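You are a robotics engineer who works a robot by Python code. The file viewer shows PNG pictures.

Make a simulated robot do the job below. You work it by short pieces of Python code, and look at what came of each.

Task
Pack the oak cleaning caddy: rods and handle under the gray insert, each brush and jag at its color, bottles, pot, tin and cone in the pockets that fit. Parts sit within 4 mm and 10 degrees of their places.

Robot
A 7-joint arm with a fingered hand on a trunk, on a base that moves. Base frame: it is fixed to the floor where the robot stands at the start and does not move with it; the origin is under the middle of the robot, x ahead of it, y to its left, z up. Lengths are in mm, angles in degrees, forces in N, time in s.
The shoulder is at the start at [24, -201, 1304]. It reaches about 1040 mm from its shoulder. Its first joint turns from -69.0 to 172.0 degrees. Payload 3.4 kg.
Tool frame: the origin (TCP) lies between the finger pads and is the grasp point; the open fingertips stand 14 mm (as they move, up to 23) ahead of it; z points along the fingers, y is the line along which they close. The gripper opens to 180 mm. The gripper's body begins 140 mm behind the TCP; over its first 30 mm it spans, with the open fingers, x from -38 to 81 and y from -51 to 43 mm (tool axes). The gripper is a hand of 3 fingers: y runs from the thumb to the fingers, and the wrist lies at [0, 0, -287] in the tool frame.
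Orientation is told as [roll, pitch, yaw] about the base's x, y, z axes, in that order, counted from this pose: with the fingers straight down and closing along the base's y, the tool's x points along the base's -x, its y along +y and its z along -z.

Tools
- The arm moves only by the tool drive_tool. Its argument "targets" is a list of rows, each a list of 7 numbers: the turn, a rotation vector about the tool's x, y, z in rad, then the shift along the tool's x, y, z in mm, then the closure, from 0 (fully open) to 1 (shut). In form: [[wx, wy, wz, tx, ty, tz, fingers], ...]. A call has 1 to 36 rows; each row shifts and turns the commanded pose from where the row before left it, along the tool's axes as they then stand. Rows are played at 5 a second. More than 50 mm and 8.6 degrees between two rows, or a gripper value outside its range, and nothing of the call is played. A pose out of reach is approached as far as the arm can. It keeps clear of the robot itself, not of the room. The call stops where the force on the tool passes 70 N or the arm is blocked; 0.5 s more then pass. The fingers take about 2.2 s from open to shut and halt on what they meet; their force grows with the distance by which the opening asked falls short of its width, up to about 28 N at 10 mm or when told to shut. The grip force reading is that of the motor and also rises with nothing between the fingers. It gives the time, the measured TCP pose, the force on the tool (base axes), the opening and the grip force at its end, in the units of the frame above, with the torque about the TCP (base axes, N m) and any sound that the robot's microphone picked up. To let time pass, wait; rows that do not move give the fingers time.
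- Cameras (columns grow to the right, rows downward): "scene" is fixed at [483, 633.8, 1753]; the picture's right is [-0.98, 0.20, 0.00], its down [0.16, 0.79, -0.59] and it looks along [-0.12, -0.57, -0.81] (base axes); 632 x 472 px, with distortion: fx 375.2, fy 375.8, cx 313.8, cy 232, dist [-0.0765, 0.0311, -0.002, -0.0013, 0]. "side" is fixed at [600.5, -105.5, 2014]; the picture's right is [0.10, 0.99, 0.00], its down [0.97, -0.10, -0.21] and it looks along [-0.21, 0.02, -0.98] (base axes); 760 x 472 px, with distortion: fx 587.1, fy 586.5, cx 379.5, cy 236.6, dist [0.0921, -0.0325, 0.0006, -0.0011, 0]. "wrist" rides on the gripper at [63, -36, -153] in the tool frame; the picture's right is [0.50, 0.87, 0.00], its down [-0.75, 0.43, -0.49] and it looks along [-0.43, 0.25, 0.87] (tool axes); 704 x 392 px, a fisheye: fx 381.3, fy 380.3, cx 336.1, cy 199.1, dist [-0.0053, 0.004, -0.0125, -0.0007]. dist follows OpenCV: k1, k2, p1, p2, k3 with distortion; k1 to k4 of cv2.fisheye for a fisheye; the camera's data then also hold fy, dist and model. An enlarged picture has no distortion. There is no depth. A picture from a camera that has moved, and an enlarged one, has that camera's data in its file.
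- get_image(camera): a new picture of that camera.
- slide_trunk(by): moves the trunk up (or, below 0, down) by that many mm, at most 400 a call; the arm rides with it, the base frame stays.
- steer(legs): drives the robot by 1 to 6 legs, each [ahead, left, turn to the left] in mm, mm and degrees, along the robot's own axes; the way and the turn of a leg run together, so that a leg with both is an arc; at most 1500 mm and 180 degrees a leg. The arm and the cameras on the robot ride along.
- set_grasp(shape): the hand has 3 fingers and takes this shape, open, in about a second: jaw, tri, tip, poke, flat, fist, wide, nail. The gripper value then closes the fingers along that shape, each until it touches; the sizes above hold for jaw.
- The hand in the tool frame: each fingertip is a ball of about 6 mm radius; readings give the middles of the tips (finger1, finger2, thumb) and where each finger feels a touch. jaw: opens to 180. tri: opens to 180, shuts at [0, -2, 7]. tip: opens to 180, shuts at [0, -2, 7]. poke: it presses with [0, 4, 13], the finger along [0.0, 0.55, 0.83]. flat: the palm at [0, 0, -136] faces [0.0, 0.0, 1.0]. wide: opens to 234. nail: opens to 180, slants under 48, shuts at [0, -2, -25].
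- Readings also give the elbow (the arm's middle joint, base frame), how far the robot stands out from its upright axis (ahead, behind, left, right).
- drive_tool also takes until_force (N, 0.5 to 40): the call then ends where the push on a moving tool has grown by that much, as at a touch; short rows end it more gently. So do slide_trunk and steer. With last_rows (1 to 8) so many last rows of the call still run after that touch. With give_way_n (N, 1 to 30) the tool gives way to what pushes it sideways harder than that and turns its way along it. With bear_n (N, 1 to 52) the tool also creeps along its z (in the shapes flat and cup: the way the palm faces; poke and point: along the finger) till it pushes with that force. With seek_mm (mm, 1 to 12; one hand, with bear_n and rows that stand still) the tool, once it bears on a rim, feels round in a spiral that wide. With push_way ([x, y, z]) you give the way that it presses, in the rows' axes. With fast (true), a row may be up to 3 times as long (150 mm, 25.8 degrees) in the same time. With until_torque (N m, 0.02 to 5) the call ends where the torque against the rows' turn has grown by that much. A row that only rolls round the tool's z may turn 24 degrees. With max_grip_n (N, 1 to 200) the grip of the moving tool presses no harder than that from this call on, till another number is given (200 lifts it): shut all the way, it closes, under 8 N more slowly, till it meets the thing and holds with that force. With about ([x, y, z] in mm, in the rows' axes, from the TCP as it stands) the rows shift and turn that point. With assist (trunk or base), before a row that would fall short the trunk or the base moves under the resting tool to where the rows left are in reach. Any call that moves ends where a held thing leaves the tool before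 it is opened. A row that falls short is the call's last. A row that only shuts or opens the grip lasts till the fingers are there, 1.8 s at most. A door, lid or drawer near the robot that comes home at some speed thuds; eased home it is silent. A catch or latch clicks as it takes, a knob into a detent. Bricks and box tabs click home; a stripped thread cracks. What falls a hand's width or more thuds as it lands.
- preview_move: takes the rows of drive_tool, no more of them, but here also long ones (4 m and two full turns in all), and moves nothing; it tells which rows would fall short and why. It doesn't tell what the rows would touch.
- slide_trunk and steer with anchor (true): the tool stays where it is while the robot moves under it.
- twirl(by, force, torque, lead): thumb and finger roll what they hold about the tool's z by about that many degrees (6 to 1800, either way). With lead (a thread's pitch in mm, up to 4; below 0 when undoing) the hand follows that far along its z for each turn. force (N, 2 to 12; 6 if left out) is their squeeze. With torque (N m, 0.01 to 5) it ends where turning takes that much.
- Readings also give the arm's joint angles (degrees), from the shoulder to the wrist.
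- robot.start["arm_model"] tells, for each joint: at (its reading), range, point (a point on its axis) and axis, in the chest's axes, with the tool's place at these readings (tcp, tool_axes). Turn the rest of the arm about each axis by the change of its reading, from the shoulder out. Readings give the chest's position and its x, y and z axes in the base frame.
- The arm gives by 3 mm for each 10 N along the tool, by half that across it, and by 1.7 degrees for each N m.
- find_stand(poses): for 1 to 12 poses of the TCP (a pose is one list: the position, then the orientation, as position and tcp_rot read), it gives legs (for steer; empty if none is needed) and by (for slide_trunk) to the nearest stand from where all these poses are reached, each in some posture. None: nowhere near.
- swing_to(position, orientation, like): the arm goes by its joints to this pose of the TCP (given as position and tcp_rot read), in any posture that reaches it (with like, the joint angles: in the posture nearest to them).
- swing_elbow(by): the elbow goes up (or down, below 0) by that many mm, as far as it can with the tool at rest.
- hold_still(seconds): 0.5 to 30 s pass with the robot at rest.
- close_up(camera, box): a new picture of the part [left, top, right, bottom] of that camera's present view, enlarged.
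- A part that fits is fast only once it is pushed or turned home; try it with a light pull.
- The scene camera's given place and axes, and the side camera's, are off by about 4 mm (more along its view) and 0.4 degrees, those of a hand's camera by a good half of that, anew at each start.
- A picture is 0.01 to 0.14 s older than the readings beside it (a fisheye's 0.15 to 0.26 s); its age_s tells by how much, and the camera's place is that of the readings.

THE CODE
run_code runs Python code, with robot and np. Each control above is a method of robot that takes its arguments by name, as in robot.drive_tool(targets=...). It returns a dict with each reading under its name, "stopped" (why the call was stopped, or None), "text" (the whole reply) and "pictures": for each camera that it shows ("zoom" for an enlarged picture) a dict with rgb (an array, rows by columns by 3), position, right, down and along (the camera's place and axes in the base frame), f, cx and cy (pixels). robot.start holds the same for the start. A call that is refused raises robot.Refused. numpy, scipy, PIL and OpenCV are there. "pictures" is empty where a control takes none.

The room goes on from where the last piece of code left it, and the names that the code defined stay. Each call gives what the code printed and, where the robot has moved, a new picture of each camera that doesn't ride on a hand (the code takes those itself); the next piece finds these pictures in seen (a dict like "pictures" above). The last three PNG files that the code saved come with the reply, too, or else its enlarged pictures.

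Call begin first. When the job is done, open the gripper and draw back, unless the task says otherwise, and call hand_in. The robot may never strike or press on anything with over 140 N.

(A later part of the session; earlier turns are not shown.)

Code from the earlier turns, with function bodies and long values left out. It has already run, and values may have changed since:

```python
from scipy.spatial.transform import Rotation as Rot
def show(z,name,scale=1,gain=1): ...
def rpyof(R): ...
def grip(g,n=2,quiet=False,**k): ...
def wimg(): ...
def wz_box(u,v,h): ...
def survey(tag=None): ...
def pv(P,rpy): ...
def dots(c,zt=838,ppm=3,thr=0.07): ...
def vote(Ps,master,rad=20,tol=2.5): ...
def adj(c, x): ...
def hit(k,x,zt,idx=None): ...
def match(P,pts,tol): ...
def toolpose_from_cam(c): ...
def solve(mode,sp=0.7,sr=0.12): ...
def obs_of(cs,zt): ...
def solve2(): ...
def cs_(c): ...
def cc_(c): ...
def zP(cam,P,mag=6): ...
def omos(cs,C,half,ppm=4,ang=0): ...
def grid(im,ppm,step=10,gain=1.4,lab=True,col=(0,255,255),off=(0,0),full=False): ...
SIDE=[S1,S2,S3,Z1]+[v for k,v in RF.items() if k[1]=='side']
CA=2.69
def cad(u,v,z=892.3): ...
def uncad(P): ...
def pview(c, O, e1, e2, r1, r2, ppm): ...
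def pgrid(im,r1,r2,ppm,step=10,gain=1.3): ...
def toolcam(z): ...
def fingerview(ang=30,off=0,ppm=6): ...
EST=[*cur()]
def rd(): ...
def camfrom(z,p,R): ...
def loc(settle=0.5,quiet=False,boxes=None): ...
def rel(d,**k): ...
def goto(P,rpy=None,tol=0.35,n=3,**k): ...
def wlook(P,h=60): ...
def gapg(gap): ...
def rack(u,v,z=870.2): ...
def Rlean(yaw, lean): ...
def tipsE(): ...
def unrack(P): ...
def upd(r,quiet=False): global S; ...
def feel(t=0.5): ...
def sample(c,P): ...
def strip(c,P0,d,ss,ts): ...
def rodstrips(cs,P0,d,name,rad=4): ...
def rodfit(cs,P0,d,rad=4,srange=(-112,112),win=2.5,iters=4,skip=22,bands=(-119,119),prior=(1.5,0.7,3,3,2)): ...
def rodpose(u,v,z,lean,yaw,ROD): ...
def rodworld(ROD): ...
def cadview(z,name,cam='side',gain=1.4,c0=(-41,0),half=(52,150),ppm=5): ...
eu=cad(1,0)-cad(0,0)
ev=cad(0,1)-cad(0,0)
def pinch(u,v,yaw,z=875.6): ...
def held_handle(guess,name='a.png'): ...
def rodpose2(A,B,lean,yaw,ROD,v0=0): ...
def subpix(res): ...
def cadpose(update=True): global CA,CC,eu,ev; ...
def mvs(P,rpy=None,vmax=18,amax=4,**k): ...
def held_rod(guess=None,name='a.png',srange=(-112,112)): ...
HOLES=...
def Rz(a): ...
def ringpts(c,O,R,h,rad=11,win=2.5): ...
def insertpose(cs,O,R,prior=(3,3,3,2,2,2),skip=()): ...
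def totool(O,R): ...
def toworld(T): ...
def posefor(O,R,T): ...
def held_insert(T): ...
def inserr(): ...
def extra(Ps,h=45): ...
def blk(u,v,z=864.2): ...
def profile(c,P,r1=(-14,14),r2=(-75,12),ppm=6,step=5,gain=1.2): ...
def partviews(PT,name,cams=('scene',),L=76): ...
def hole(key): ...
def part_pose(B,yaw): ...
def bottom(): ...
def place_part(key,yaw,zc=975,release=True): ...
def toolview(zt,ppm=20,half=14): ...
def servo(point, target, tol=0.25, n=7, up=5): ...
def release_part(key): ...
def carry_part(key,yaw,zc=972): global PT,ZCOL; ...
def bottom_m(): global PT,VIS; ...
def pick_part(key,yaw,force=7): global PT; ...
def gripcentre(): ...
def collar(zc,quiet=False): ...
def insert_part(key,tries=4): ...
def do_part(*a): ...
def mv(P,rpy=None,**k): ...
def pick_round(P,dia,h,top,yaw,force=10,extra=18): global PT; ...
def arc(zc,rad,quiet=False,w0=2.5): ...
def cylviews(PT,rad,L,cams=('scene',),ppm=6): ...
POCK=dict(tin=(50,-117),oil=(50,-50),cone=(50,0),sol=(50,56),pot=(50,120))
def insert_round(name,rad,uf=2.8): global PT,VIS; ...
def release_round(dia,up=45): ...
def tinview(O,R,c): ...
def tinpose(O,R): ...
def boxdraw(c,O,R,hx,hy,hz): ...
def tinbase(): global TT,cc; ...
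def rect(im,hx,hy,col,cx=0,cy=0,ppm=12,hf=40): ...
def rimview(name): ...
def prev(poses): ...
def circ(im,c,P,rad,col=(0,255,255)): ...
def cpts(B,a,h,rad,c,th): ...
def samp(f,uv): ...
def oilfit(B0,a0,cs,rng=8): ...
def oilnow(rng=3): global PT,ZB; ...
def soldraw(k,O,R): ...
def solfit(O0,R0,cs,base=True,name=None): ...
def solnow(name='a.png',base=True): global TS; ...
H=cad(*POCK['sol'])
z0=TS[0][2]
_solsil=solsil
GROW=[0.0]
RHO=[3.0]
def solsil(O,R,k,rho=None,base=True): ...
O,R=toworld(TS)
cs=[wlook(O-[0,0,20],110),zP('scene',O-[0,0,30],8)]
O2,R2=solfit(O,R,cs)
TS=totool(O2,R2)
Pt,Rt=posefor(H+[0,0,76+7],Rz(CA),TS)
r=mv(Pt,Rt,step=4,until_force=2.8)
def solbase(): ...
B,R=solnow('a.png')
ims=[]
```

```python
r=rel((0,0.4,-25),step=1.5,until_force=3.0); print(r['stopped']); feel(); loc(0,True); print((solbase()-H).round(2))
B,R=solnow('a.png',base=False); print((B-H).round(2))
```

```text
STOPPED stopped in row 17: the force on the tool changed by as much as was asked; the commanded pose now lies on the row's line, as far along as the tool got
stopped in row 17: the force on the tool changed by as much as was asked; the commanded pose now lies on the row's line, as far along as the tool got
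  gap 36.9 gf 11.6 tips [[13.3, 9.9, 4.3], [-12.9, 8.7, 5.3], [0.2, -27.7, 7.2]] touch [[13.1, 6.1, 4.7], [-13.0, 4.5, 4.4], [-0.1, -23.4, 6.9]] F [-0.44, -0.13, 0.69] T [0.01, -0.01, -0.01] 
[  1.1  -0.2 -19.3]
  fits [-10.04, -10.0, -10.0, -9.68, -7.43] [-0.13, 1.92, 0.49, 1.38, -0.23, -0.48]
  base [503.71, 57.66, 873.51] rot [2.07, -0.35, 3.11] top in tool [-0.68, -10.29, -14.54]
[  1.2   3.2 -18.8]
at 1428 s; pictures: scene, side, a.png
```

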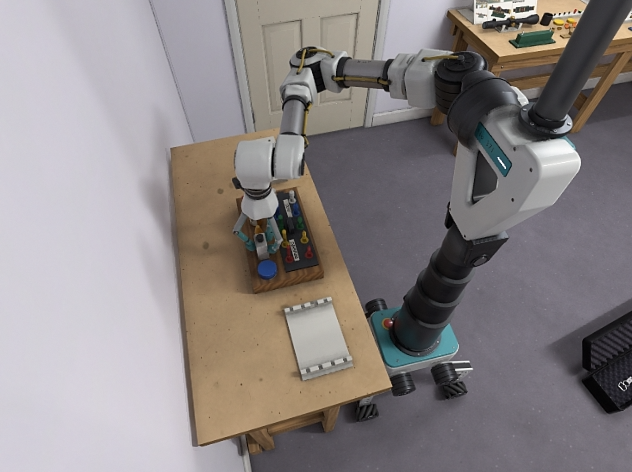

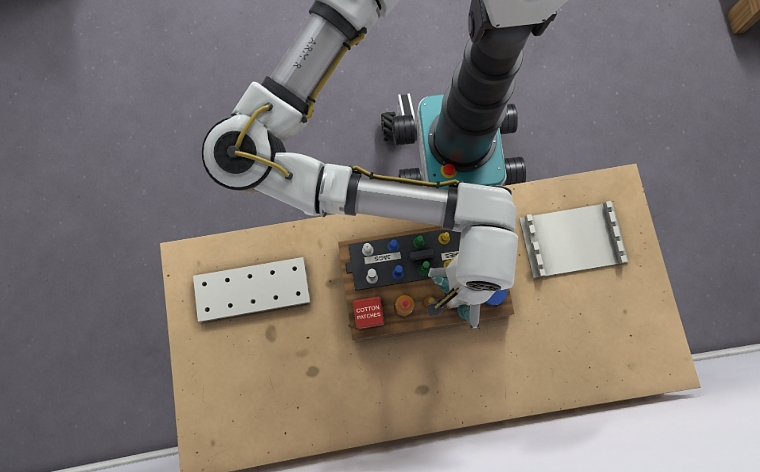

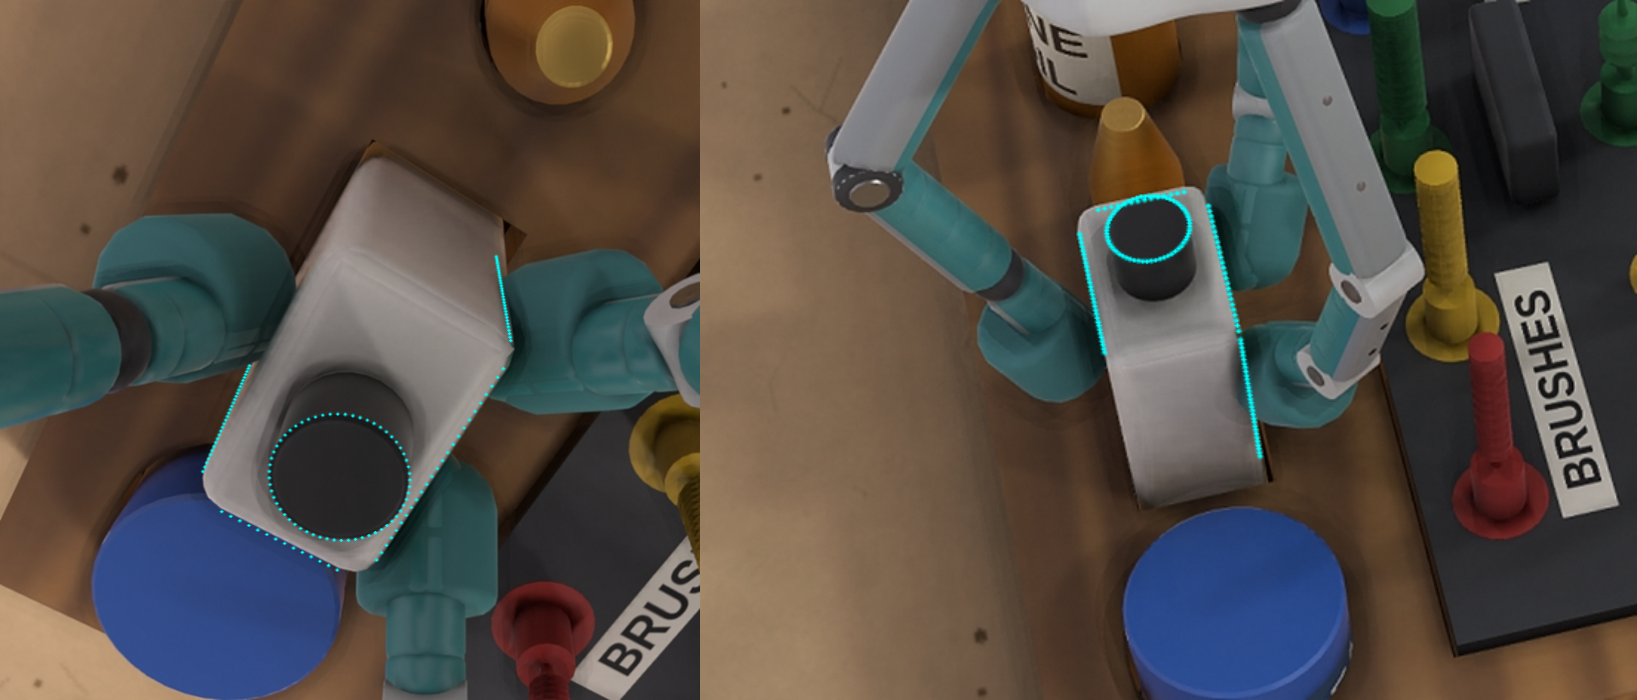

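```python
grip(gapg(48),3,True); feel(); grip(gapg(55),2,True); feel()
r=rel((0,0,60),step=6,until_force=3); print(r['stopped'])
if not r['stopped']:
    rel((0,0,1060-EST[0][2]),step=25); loc()
    O=cad(*POCK['sol']); O[2]=873.2+76; cs=[wlook(O-[0,0,20],80),zP('scene',O-[0,0,30],8)]
    O2,R2=solfit(O,Rz(CA),cs,False,'a.png'); print(uncad(O2),Rot.from_matrix(R2).as_euler('xyz',degrees=True))
print(HOLES)
```

```text
gap 48.6 gf 0.0 tips [[26.0, 15.4, 6.2], [-25.0, 15.1, 7.1], [0.2, -29.5, 6.7]] touch None F [0.64, -0.06, 0.26] T [0.02, 0.02, 0.01] 
  gap 56.4 gf 0.0 tips [[28.9, 16.8, 6.9], [-29.6, 17.6, 6.8], [0.0, -34.2, 7.7]] touch None F [-0.29, 0.29, 0.33] T [0.0, 0.01, -0.02] 
None
loc [492.55, 52.82, 1059.24] [-1.85, -0.34, 93.77] dots 29 rms 0.04 corr [-0.23, -0.88, 0.38]
  fits [-11.02, -10.96, -10.95, -10.95, -10.94] [1.1, -0.13, -0.04, -0.23, -0.2, 0.15]
[ 50.9  56.1 949.2] [-0.4 -0.3  3.2]
{('jag', 'white'): array([ -27., -100.,    0.]), ('jag', 'blue'): array([-27., -50.,   0.]), ('jag', 'green'): array([-27.,   0.,   0.]), ('jag', 'yellow'): array([-27.,  50.,   0.]), ('jag', 'red'): array([-27., 100.,   0.]), ('brush', 'white'): array([  27., -100.,    0.]), ('brush', 'blue'): array([ 27., -50.,   0.]), ('brush', 'green'): array([27.,  0.,  0.]), ('brush', 'yellow'): array([27., 50.,  0.]), ('brush', 'red'): array([ 27., 100.,   0.])}
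at 1436 s; pictures: scene, side, a.png
```

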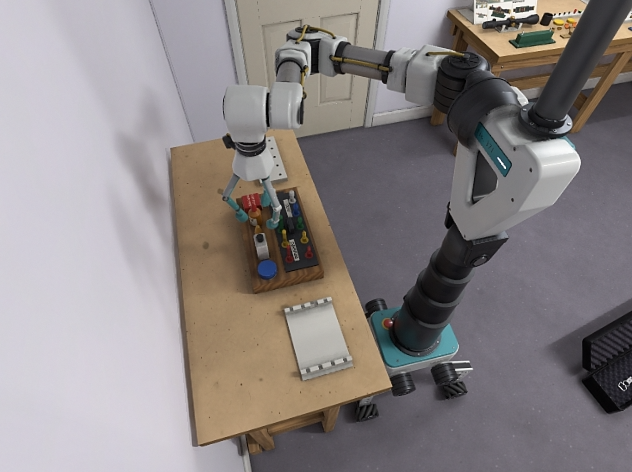

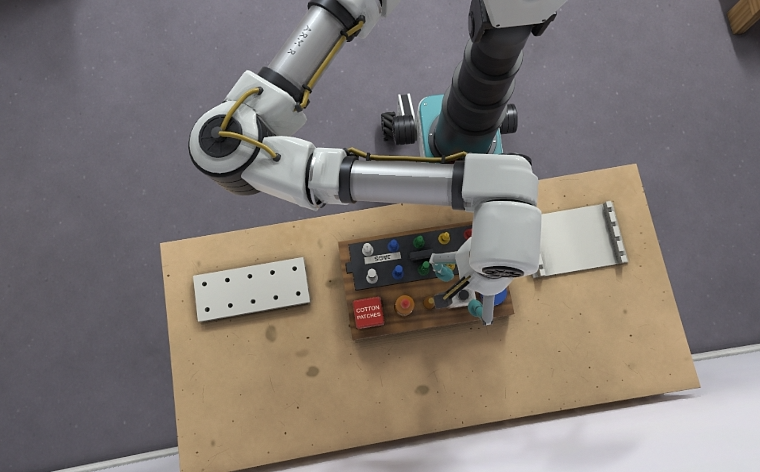

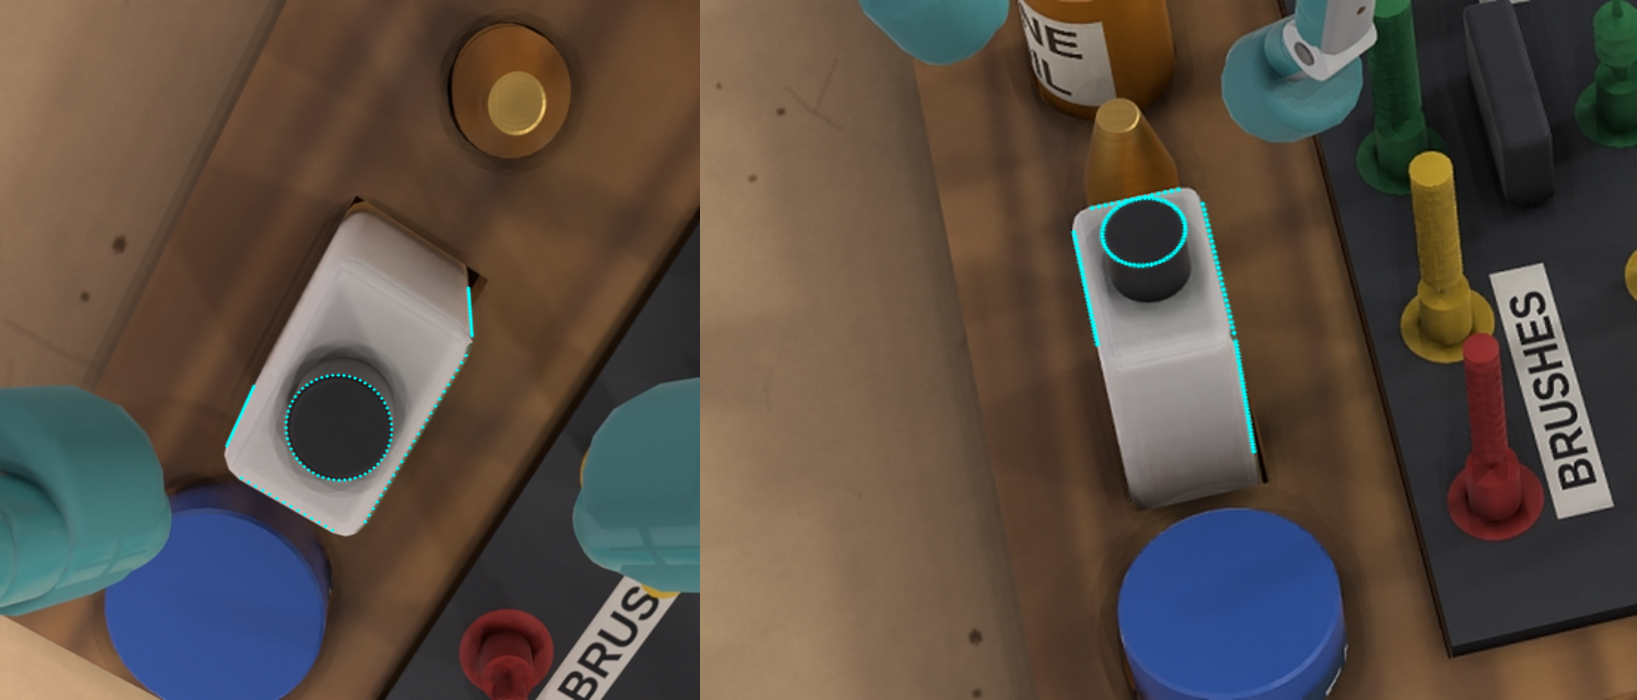

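```python
mv([492,50,1100],(0,0,90),step=25); mv([470,-150,1100],(0,0,30),step=35,dang=8); mv([400,-420,1100],(0,0,0),step=35,dang=8)
grip(0.0,6,True); feel(2)
cadpose(False)
z=zP('side',cad(0,0,910),3.2); show(z,'a.png',1.6)
z=zP('scene',cad(0,0,915),3.8); show(z,'b.png',1.8)
show(np.vstack([SIDE['rgb'] if isinstance(SIDE,dict) else SIDE, robot.get_image(camera='side')['pictures']['side']['rgb']]),'c.png',1.2)
```

```text
gap 179.3 gf 0.1 tips [[83.1, 46.5, 6.8], [-83.0, 48.1, 6.4], [-0.2, -96.0, 7.5]] touch None F [0.13, 0.06, -0.09] T [-0.03, 0.0, -0.01] 
caddy shift [-0.01, 0.03] turn 0.00 inliers 3 of 3 -> [455.51, -4.1, 893.2] 2.99
Traceback (most recent call last):
  File "code110", line 7, in <module>
    show(np.vstack([SIDE['rgb'] if isinstance(SIDE,dict) else SIDE, robot.get_image(camera='side')['pictures']['side']['rgb']]),'c.png',1.2)
         ~~~~~~~~~^^^^^^^^^^^^^^^^^^^^^^^^^^^^^^^^^^^^^^^^^^^^^^^^^^^^^^^^^^^^^^^^^^^^^^^^^^^^^^^^^^^^^^^^^^^^^^^^^^^^^^^^^^^^^
ValueError: all the input arrays must have same number of dimensions, but the array at index 0 has 2 dimension(s) and the array at index 1 has 3 dimension(s)
at 1446 s; pictures: scene, side, a.png, b.png
```

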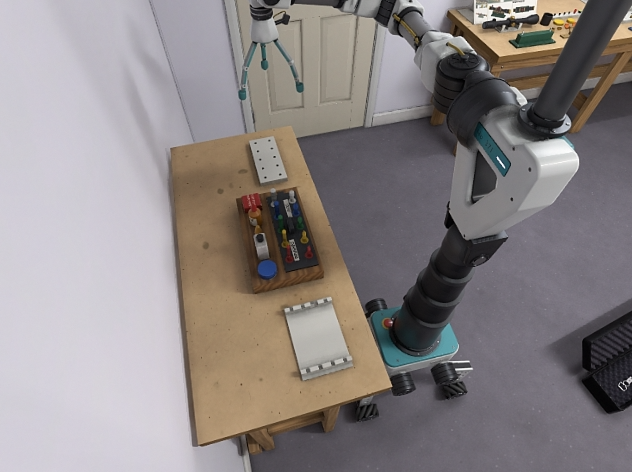

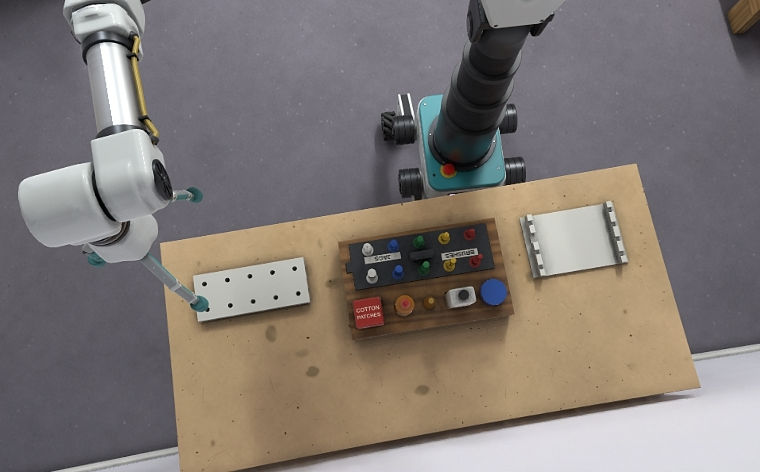

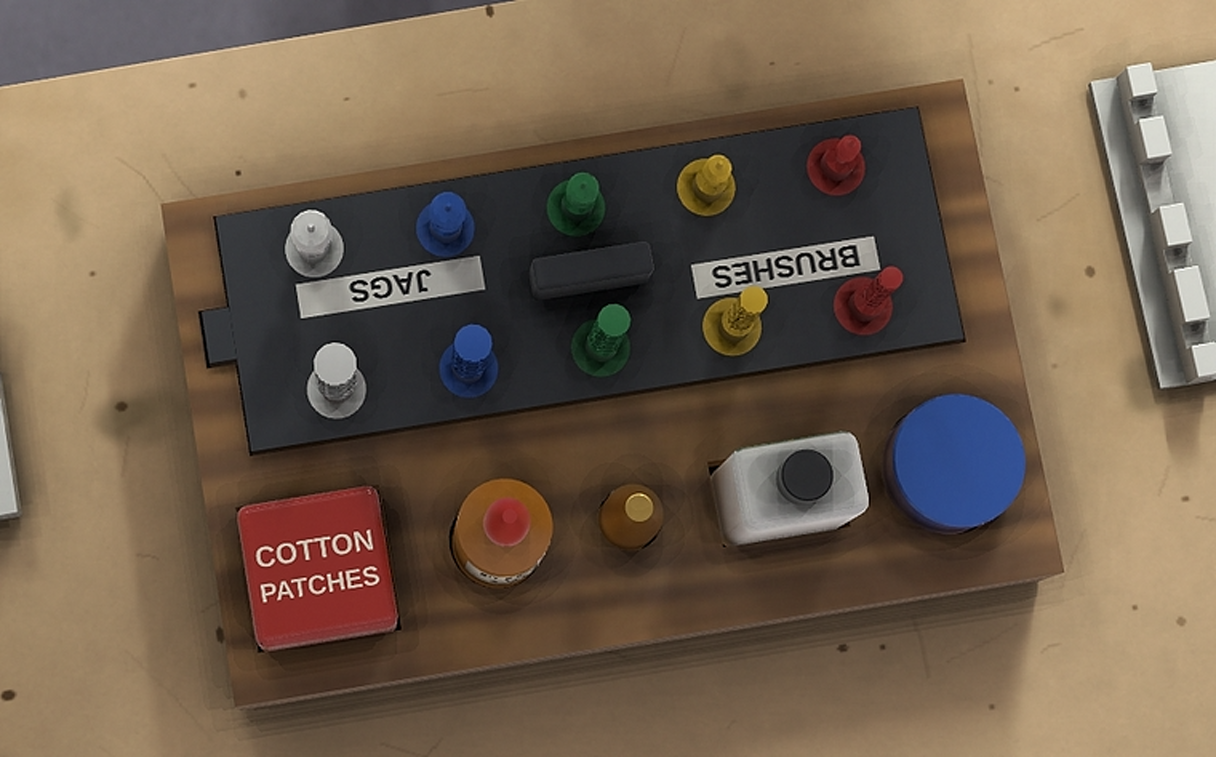

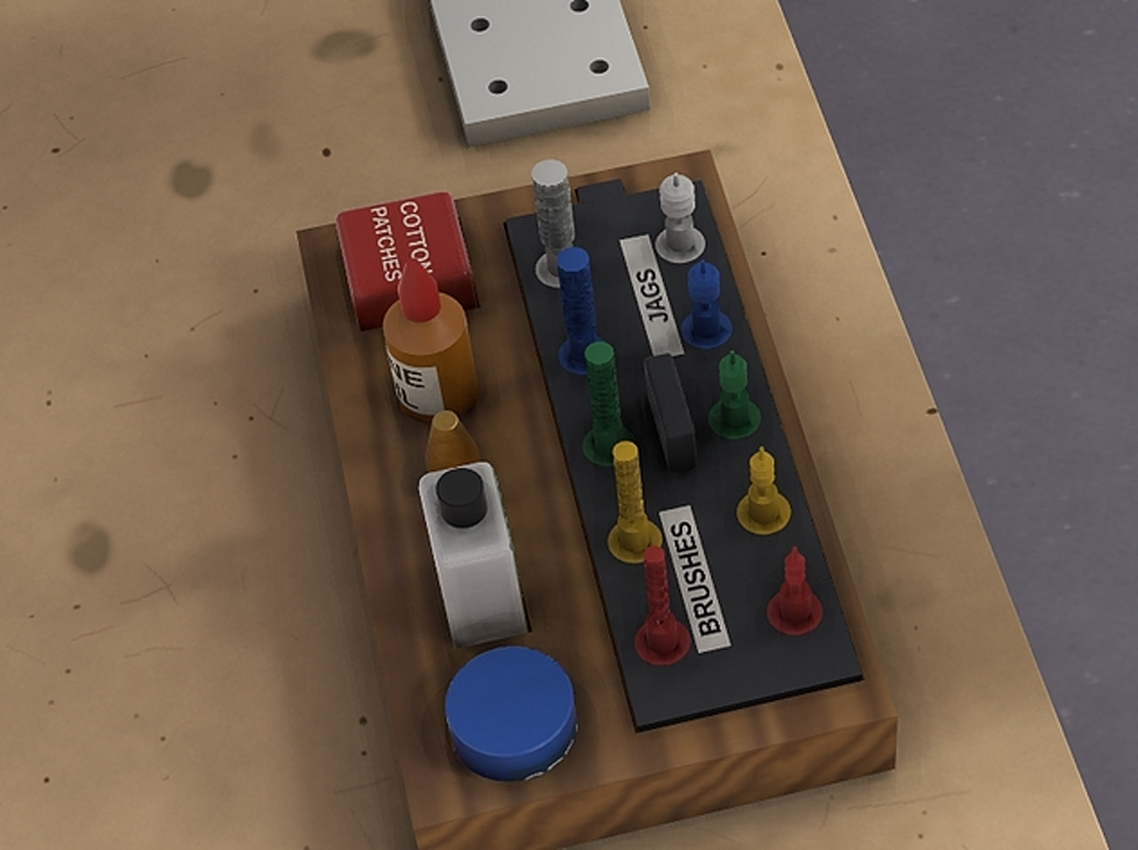

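```python
a=robot.start['pictures']['side']['rgb']; b=robot.get_image(camera='side')['pictures']['side']['rgb']
show(np.vstack([a[140:,140:720],b[140:,140:720]]),'a.png',1.8)
r=robot.hold_still(seconds=2); print(r['text'][:330])
```

```text
t: 1448.3
position: [399.1, -425.1, 1097.4]
tcp_rot: [-0.3, 0.2, 0.3]
force: [-1.3, 0.4, -0.6]
mean force: [0.01, 0.04, 0.04]
torque: [0.0, -0.04, -0.02]
finger_gap: 179.3
grip_force: 0.1
shape: jaw
fingertips: [[83.1, 46.5, 6.8], [-83.0, 48.1, 6.4], [-0.2, -96.0, 7.5]]
joint angles: [82.0, 92.4, -68.5, 103.4, 92.8, -102.6, -79.
at 1448 s; pictures: scene, side, a.png
```

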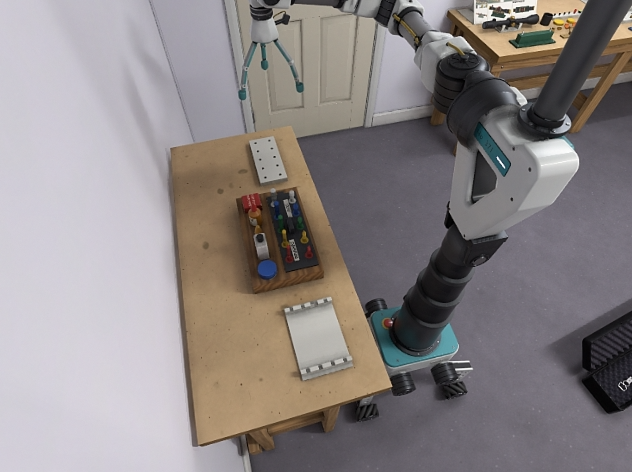

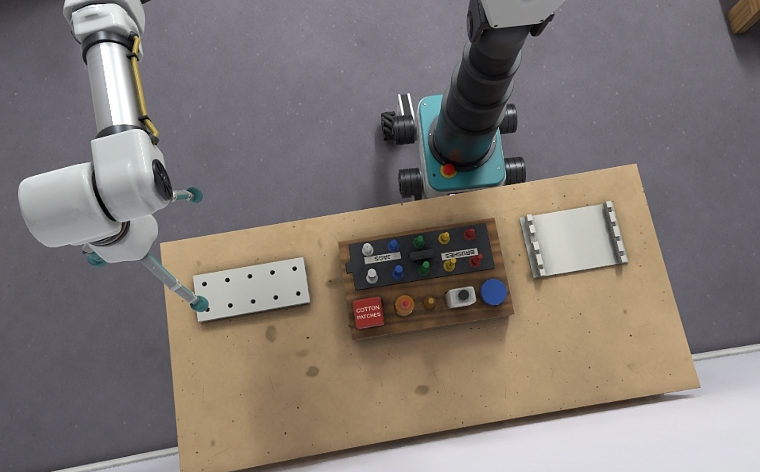

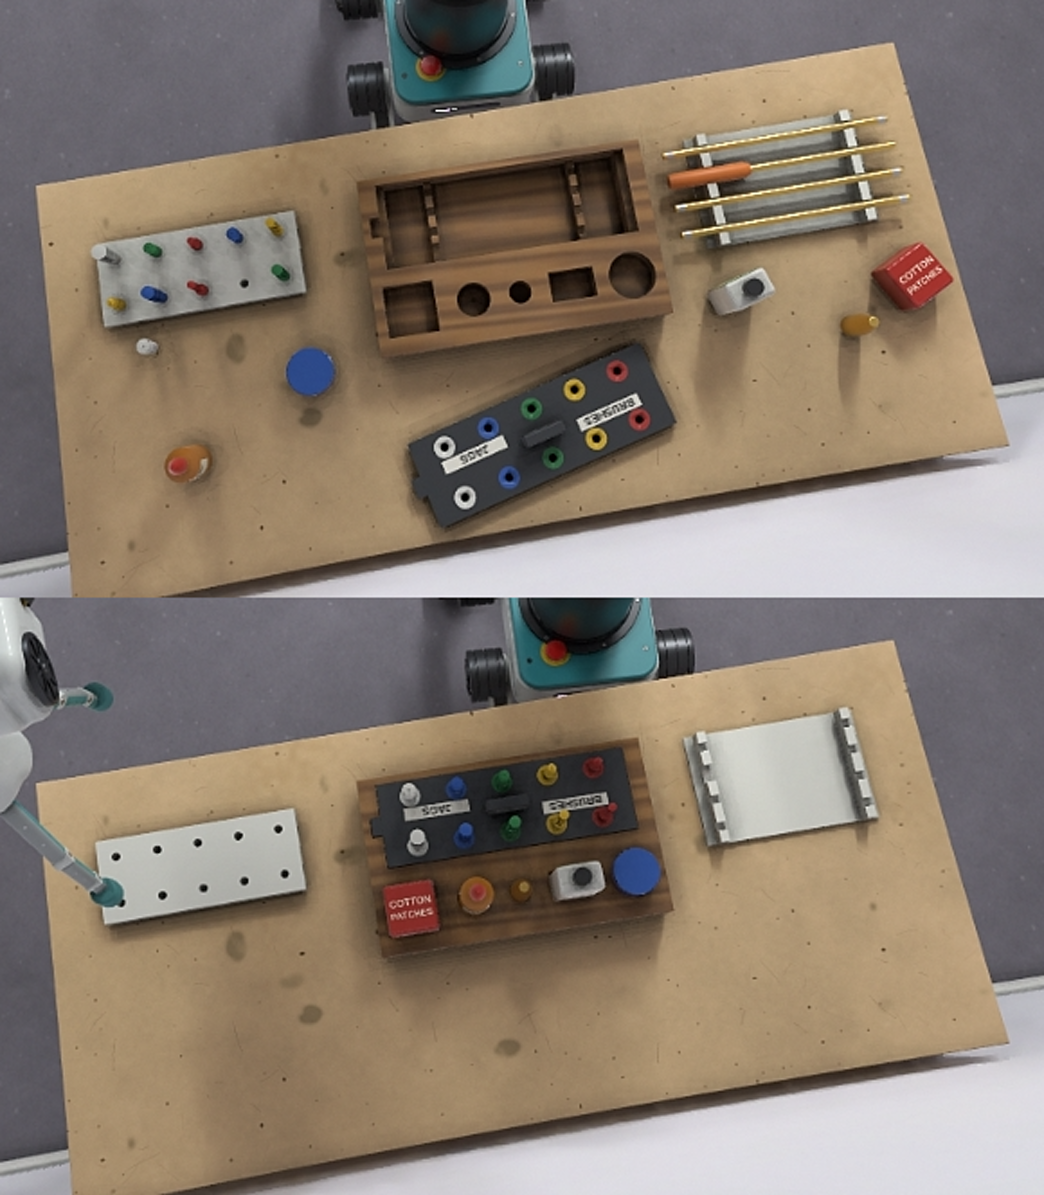

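Request:
hand_in()

```text
Handed in.
```

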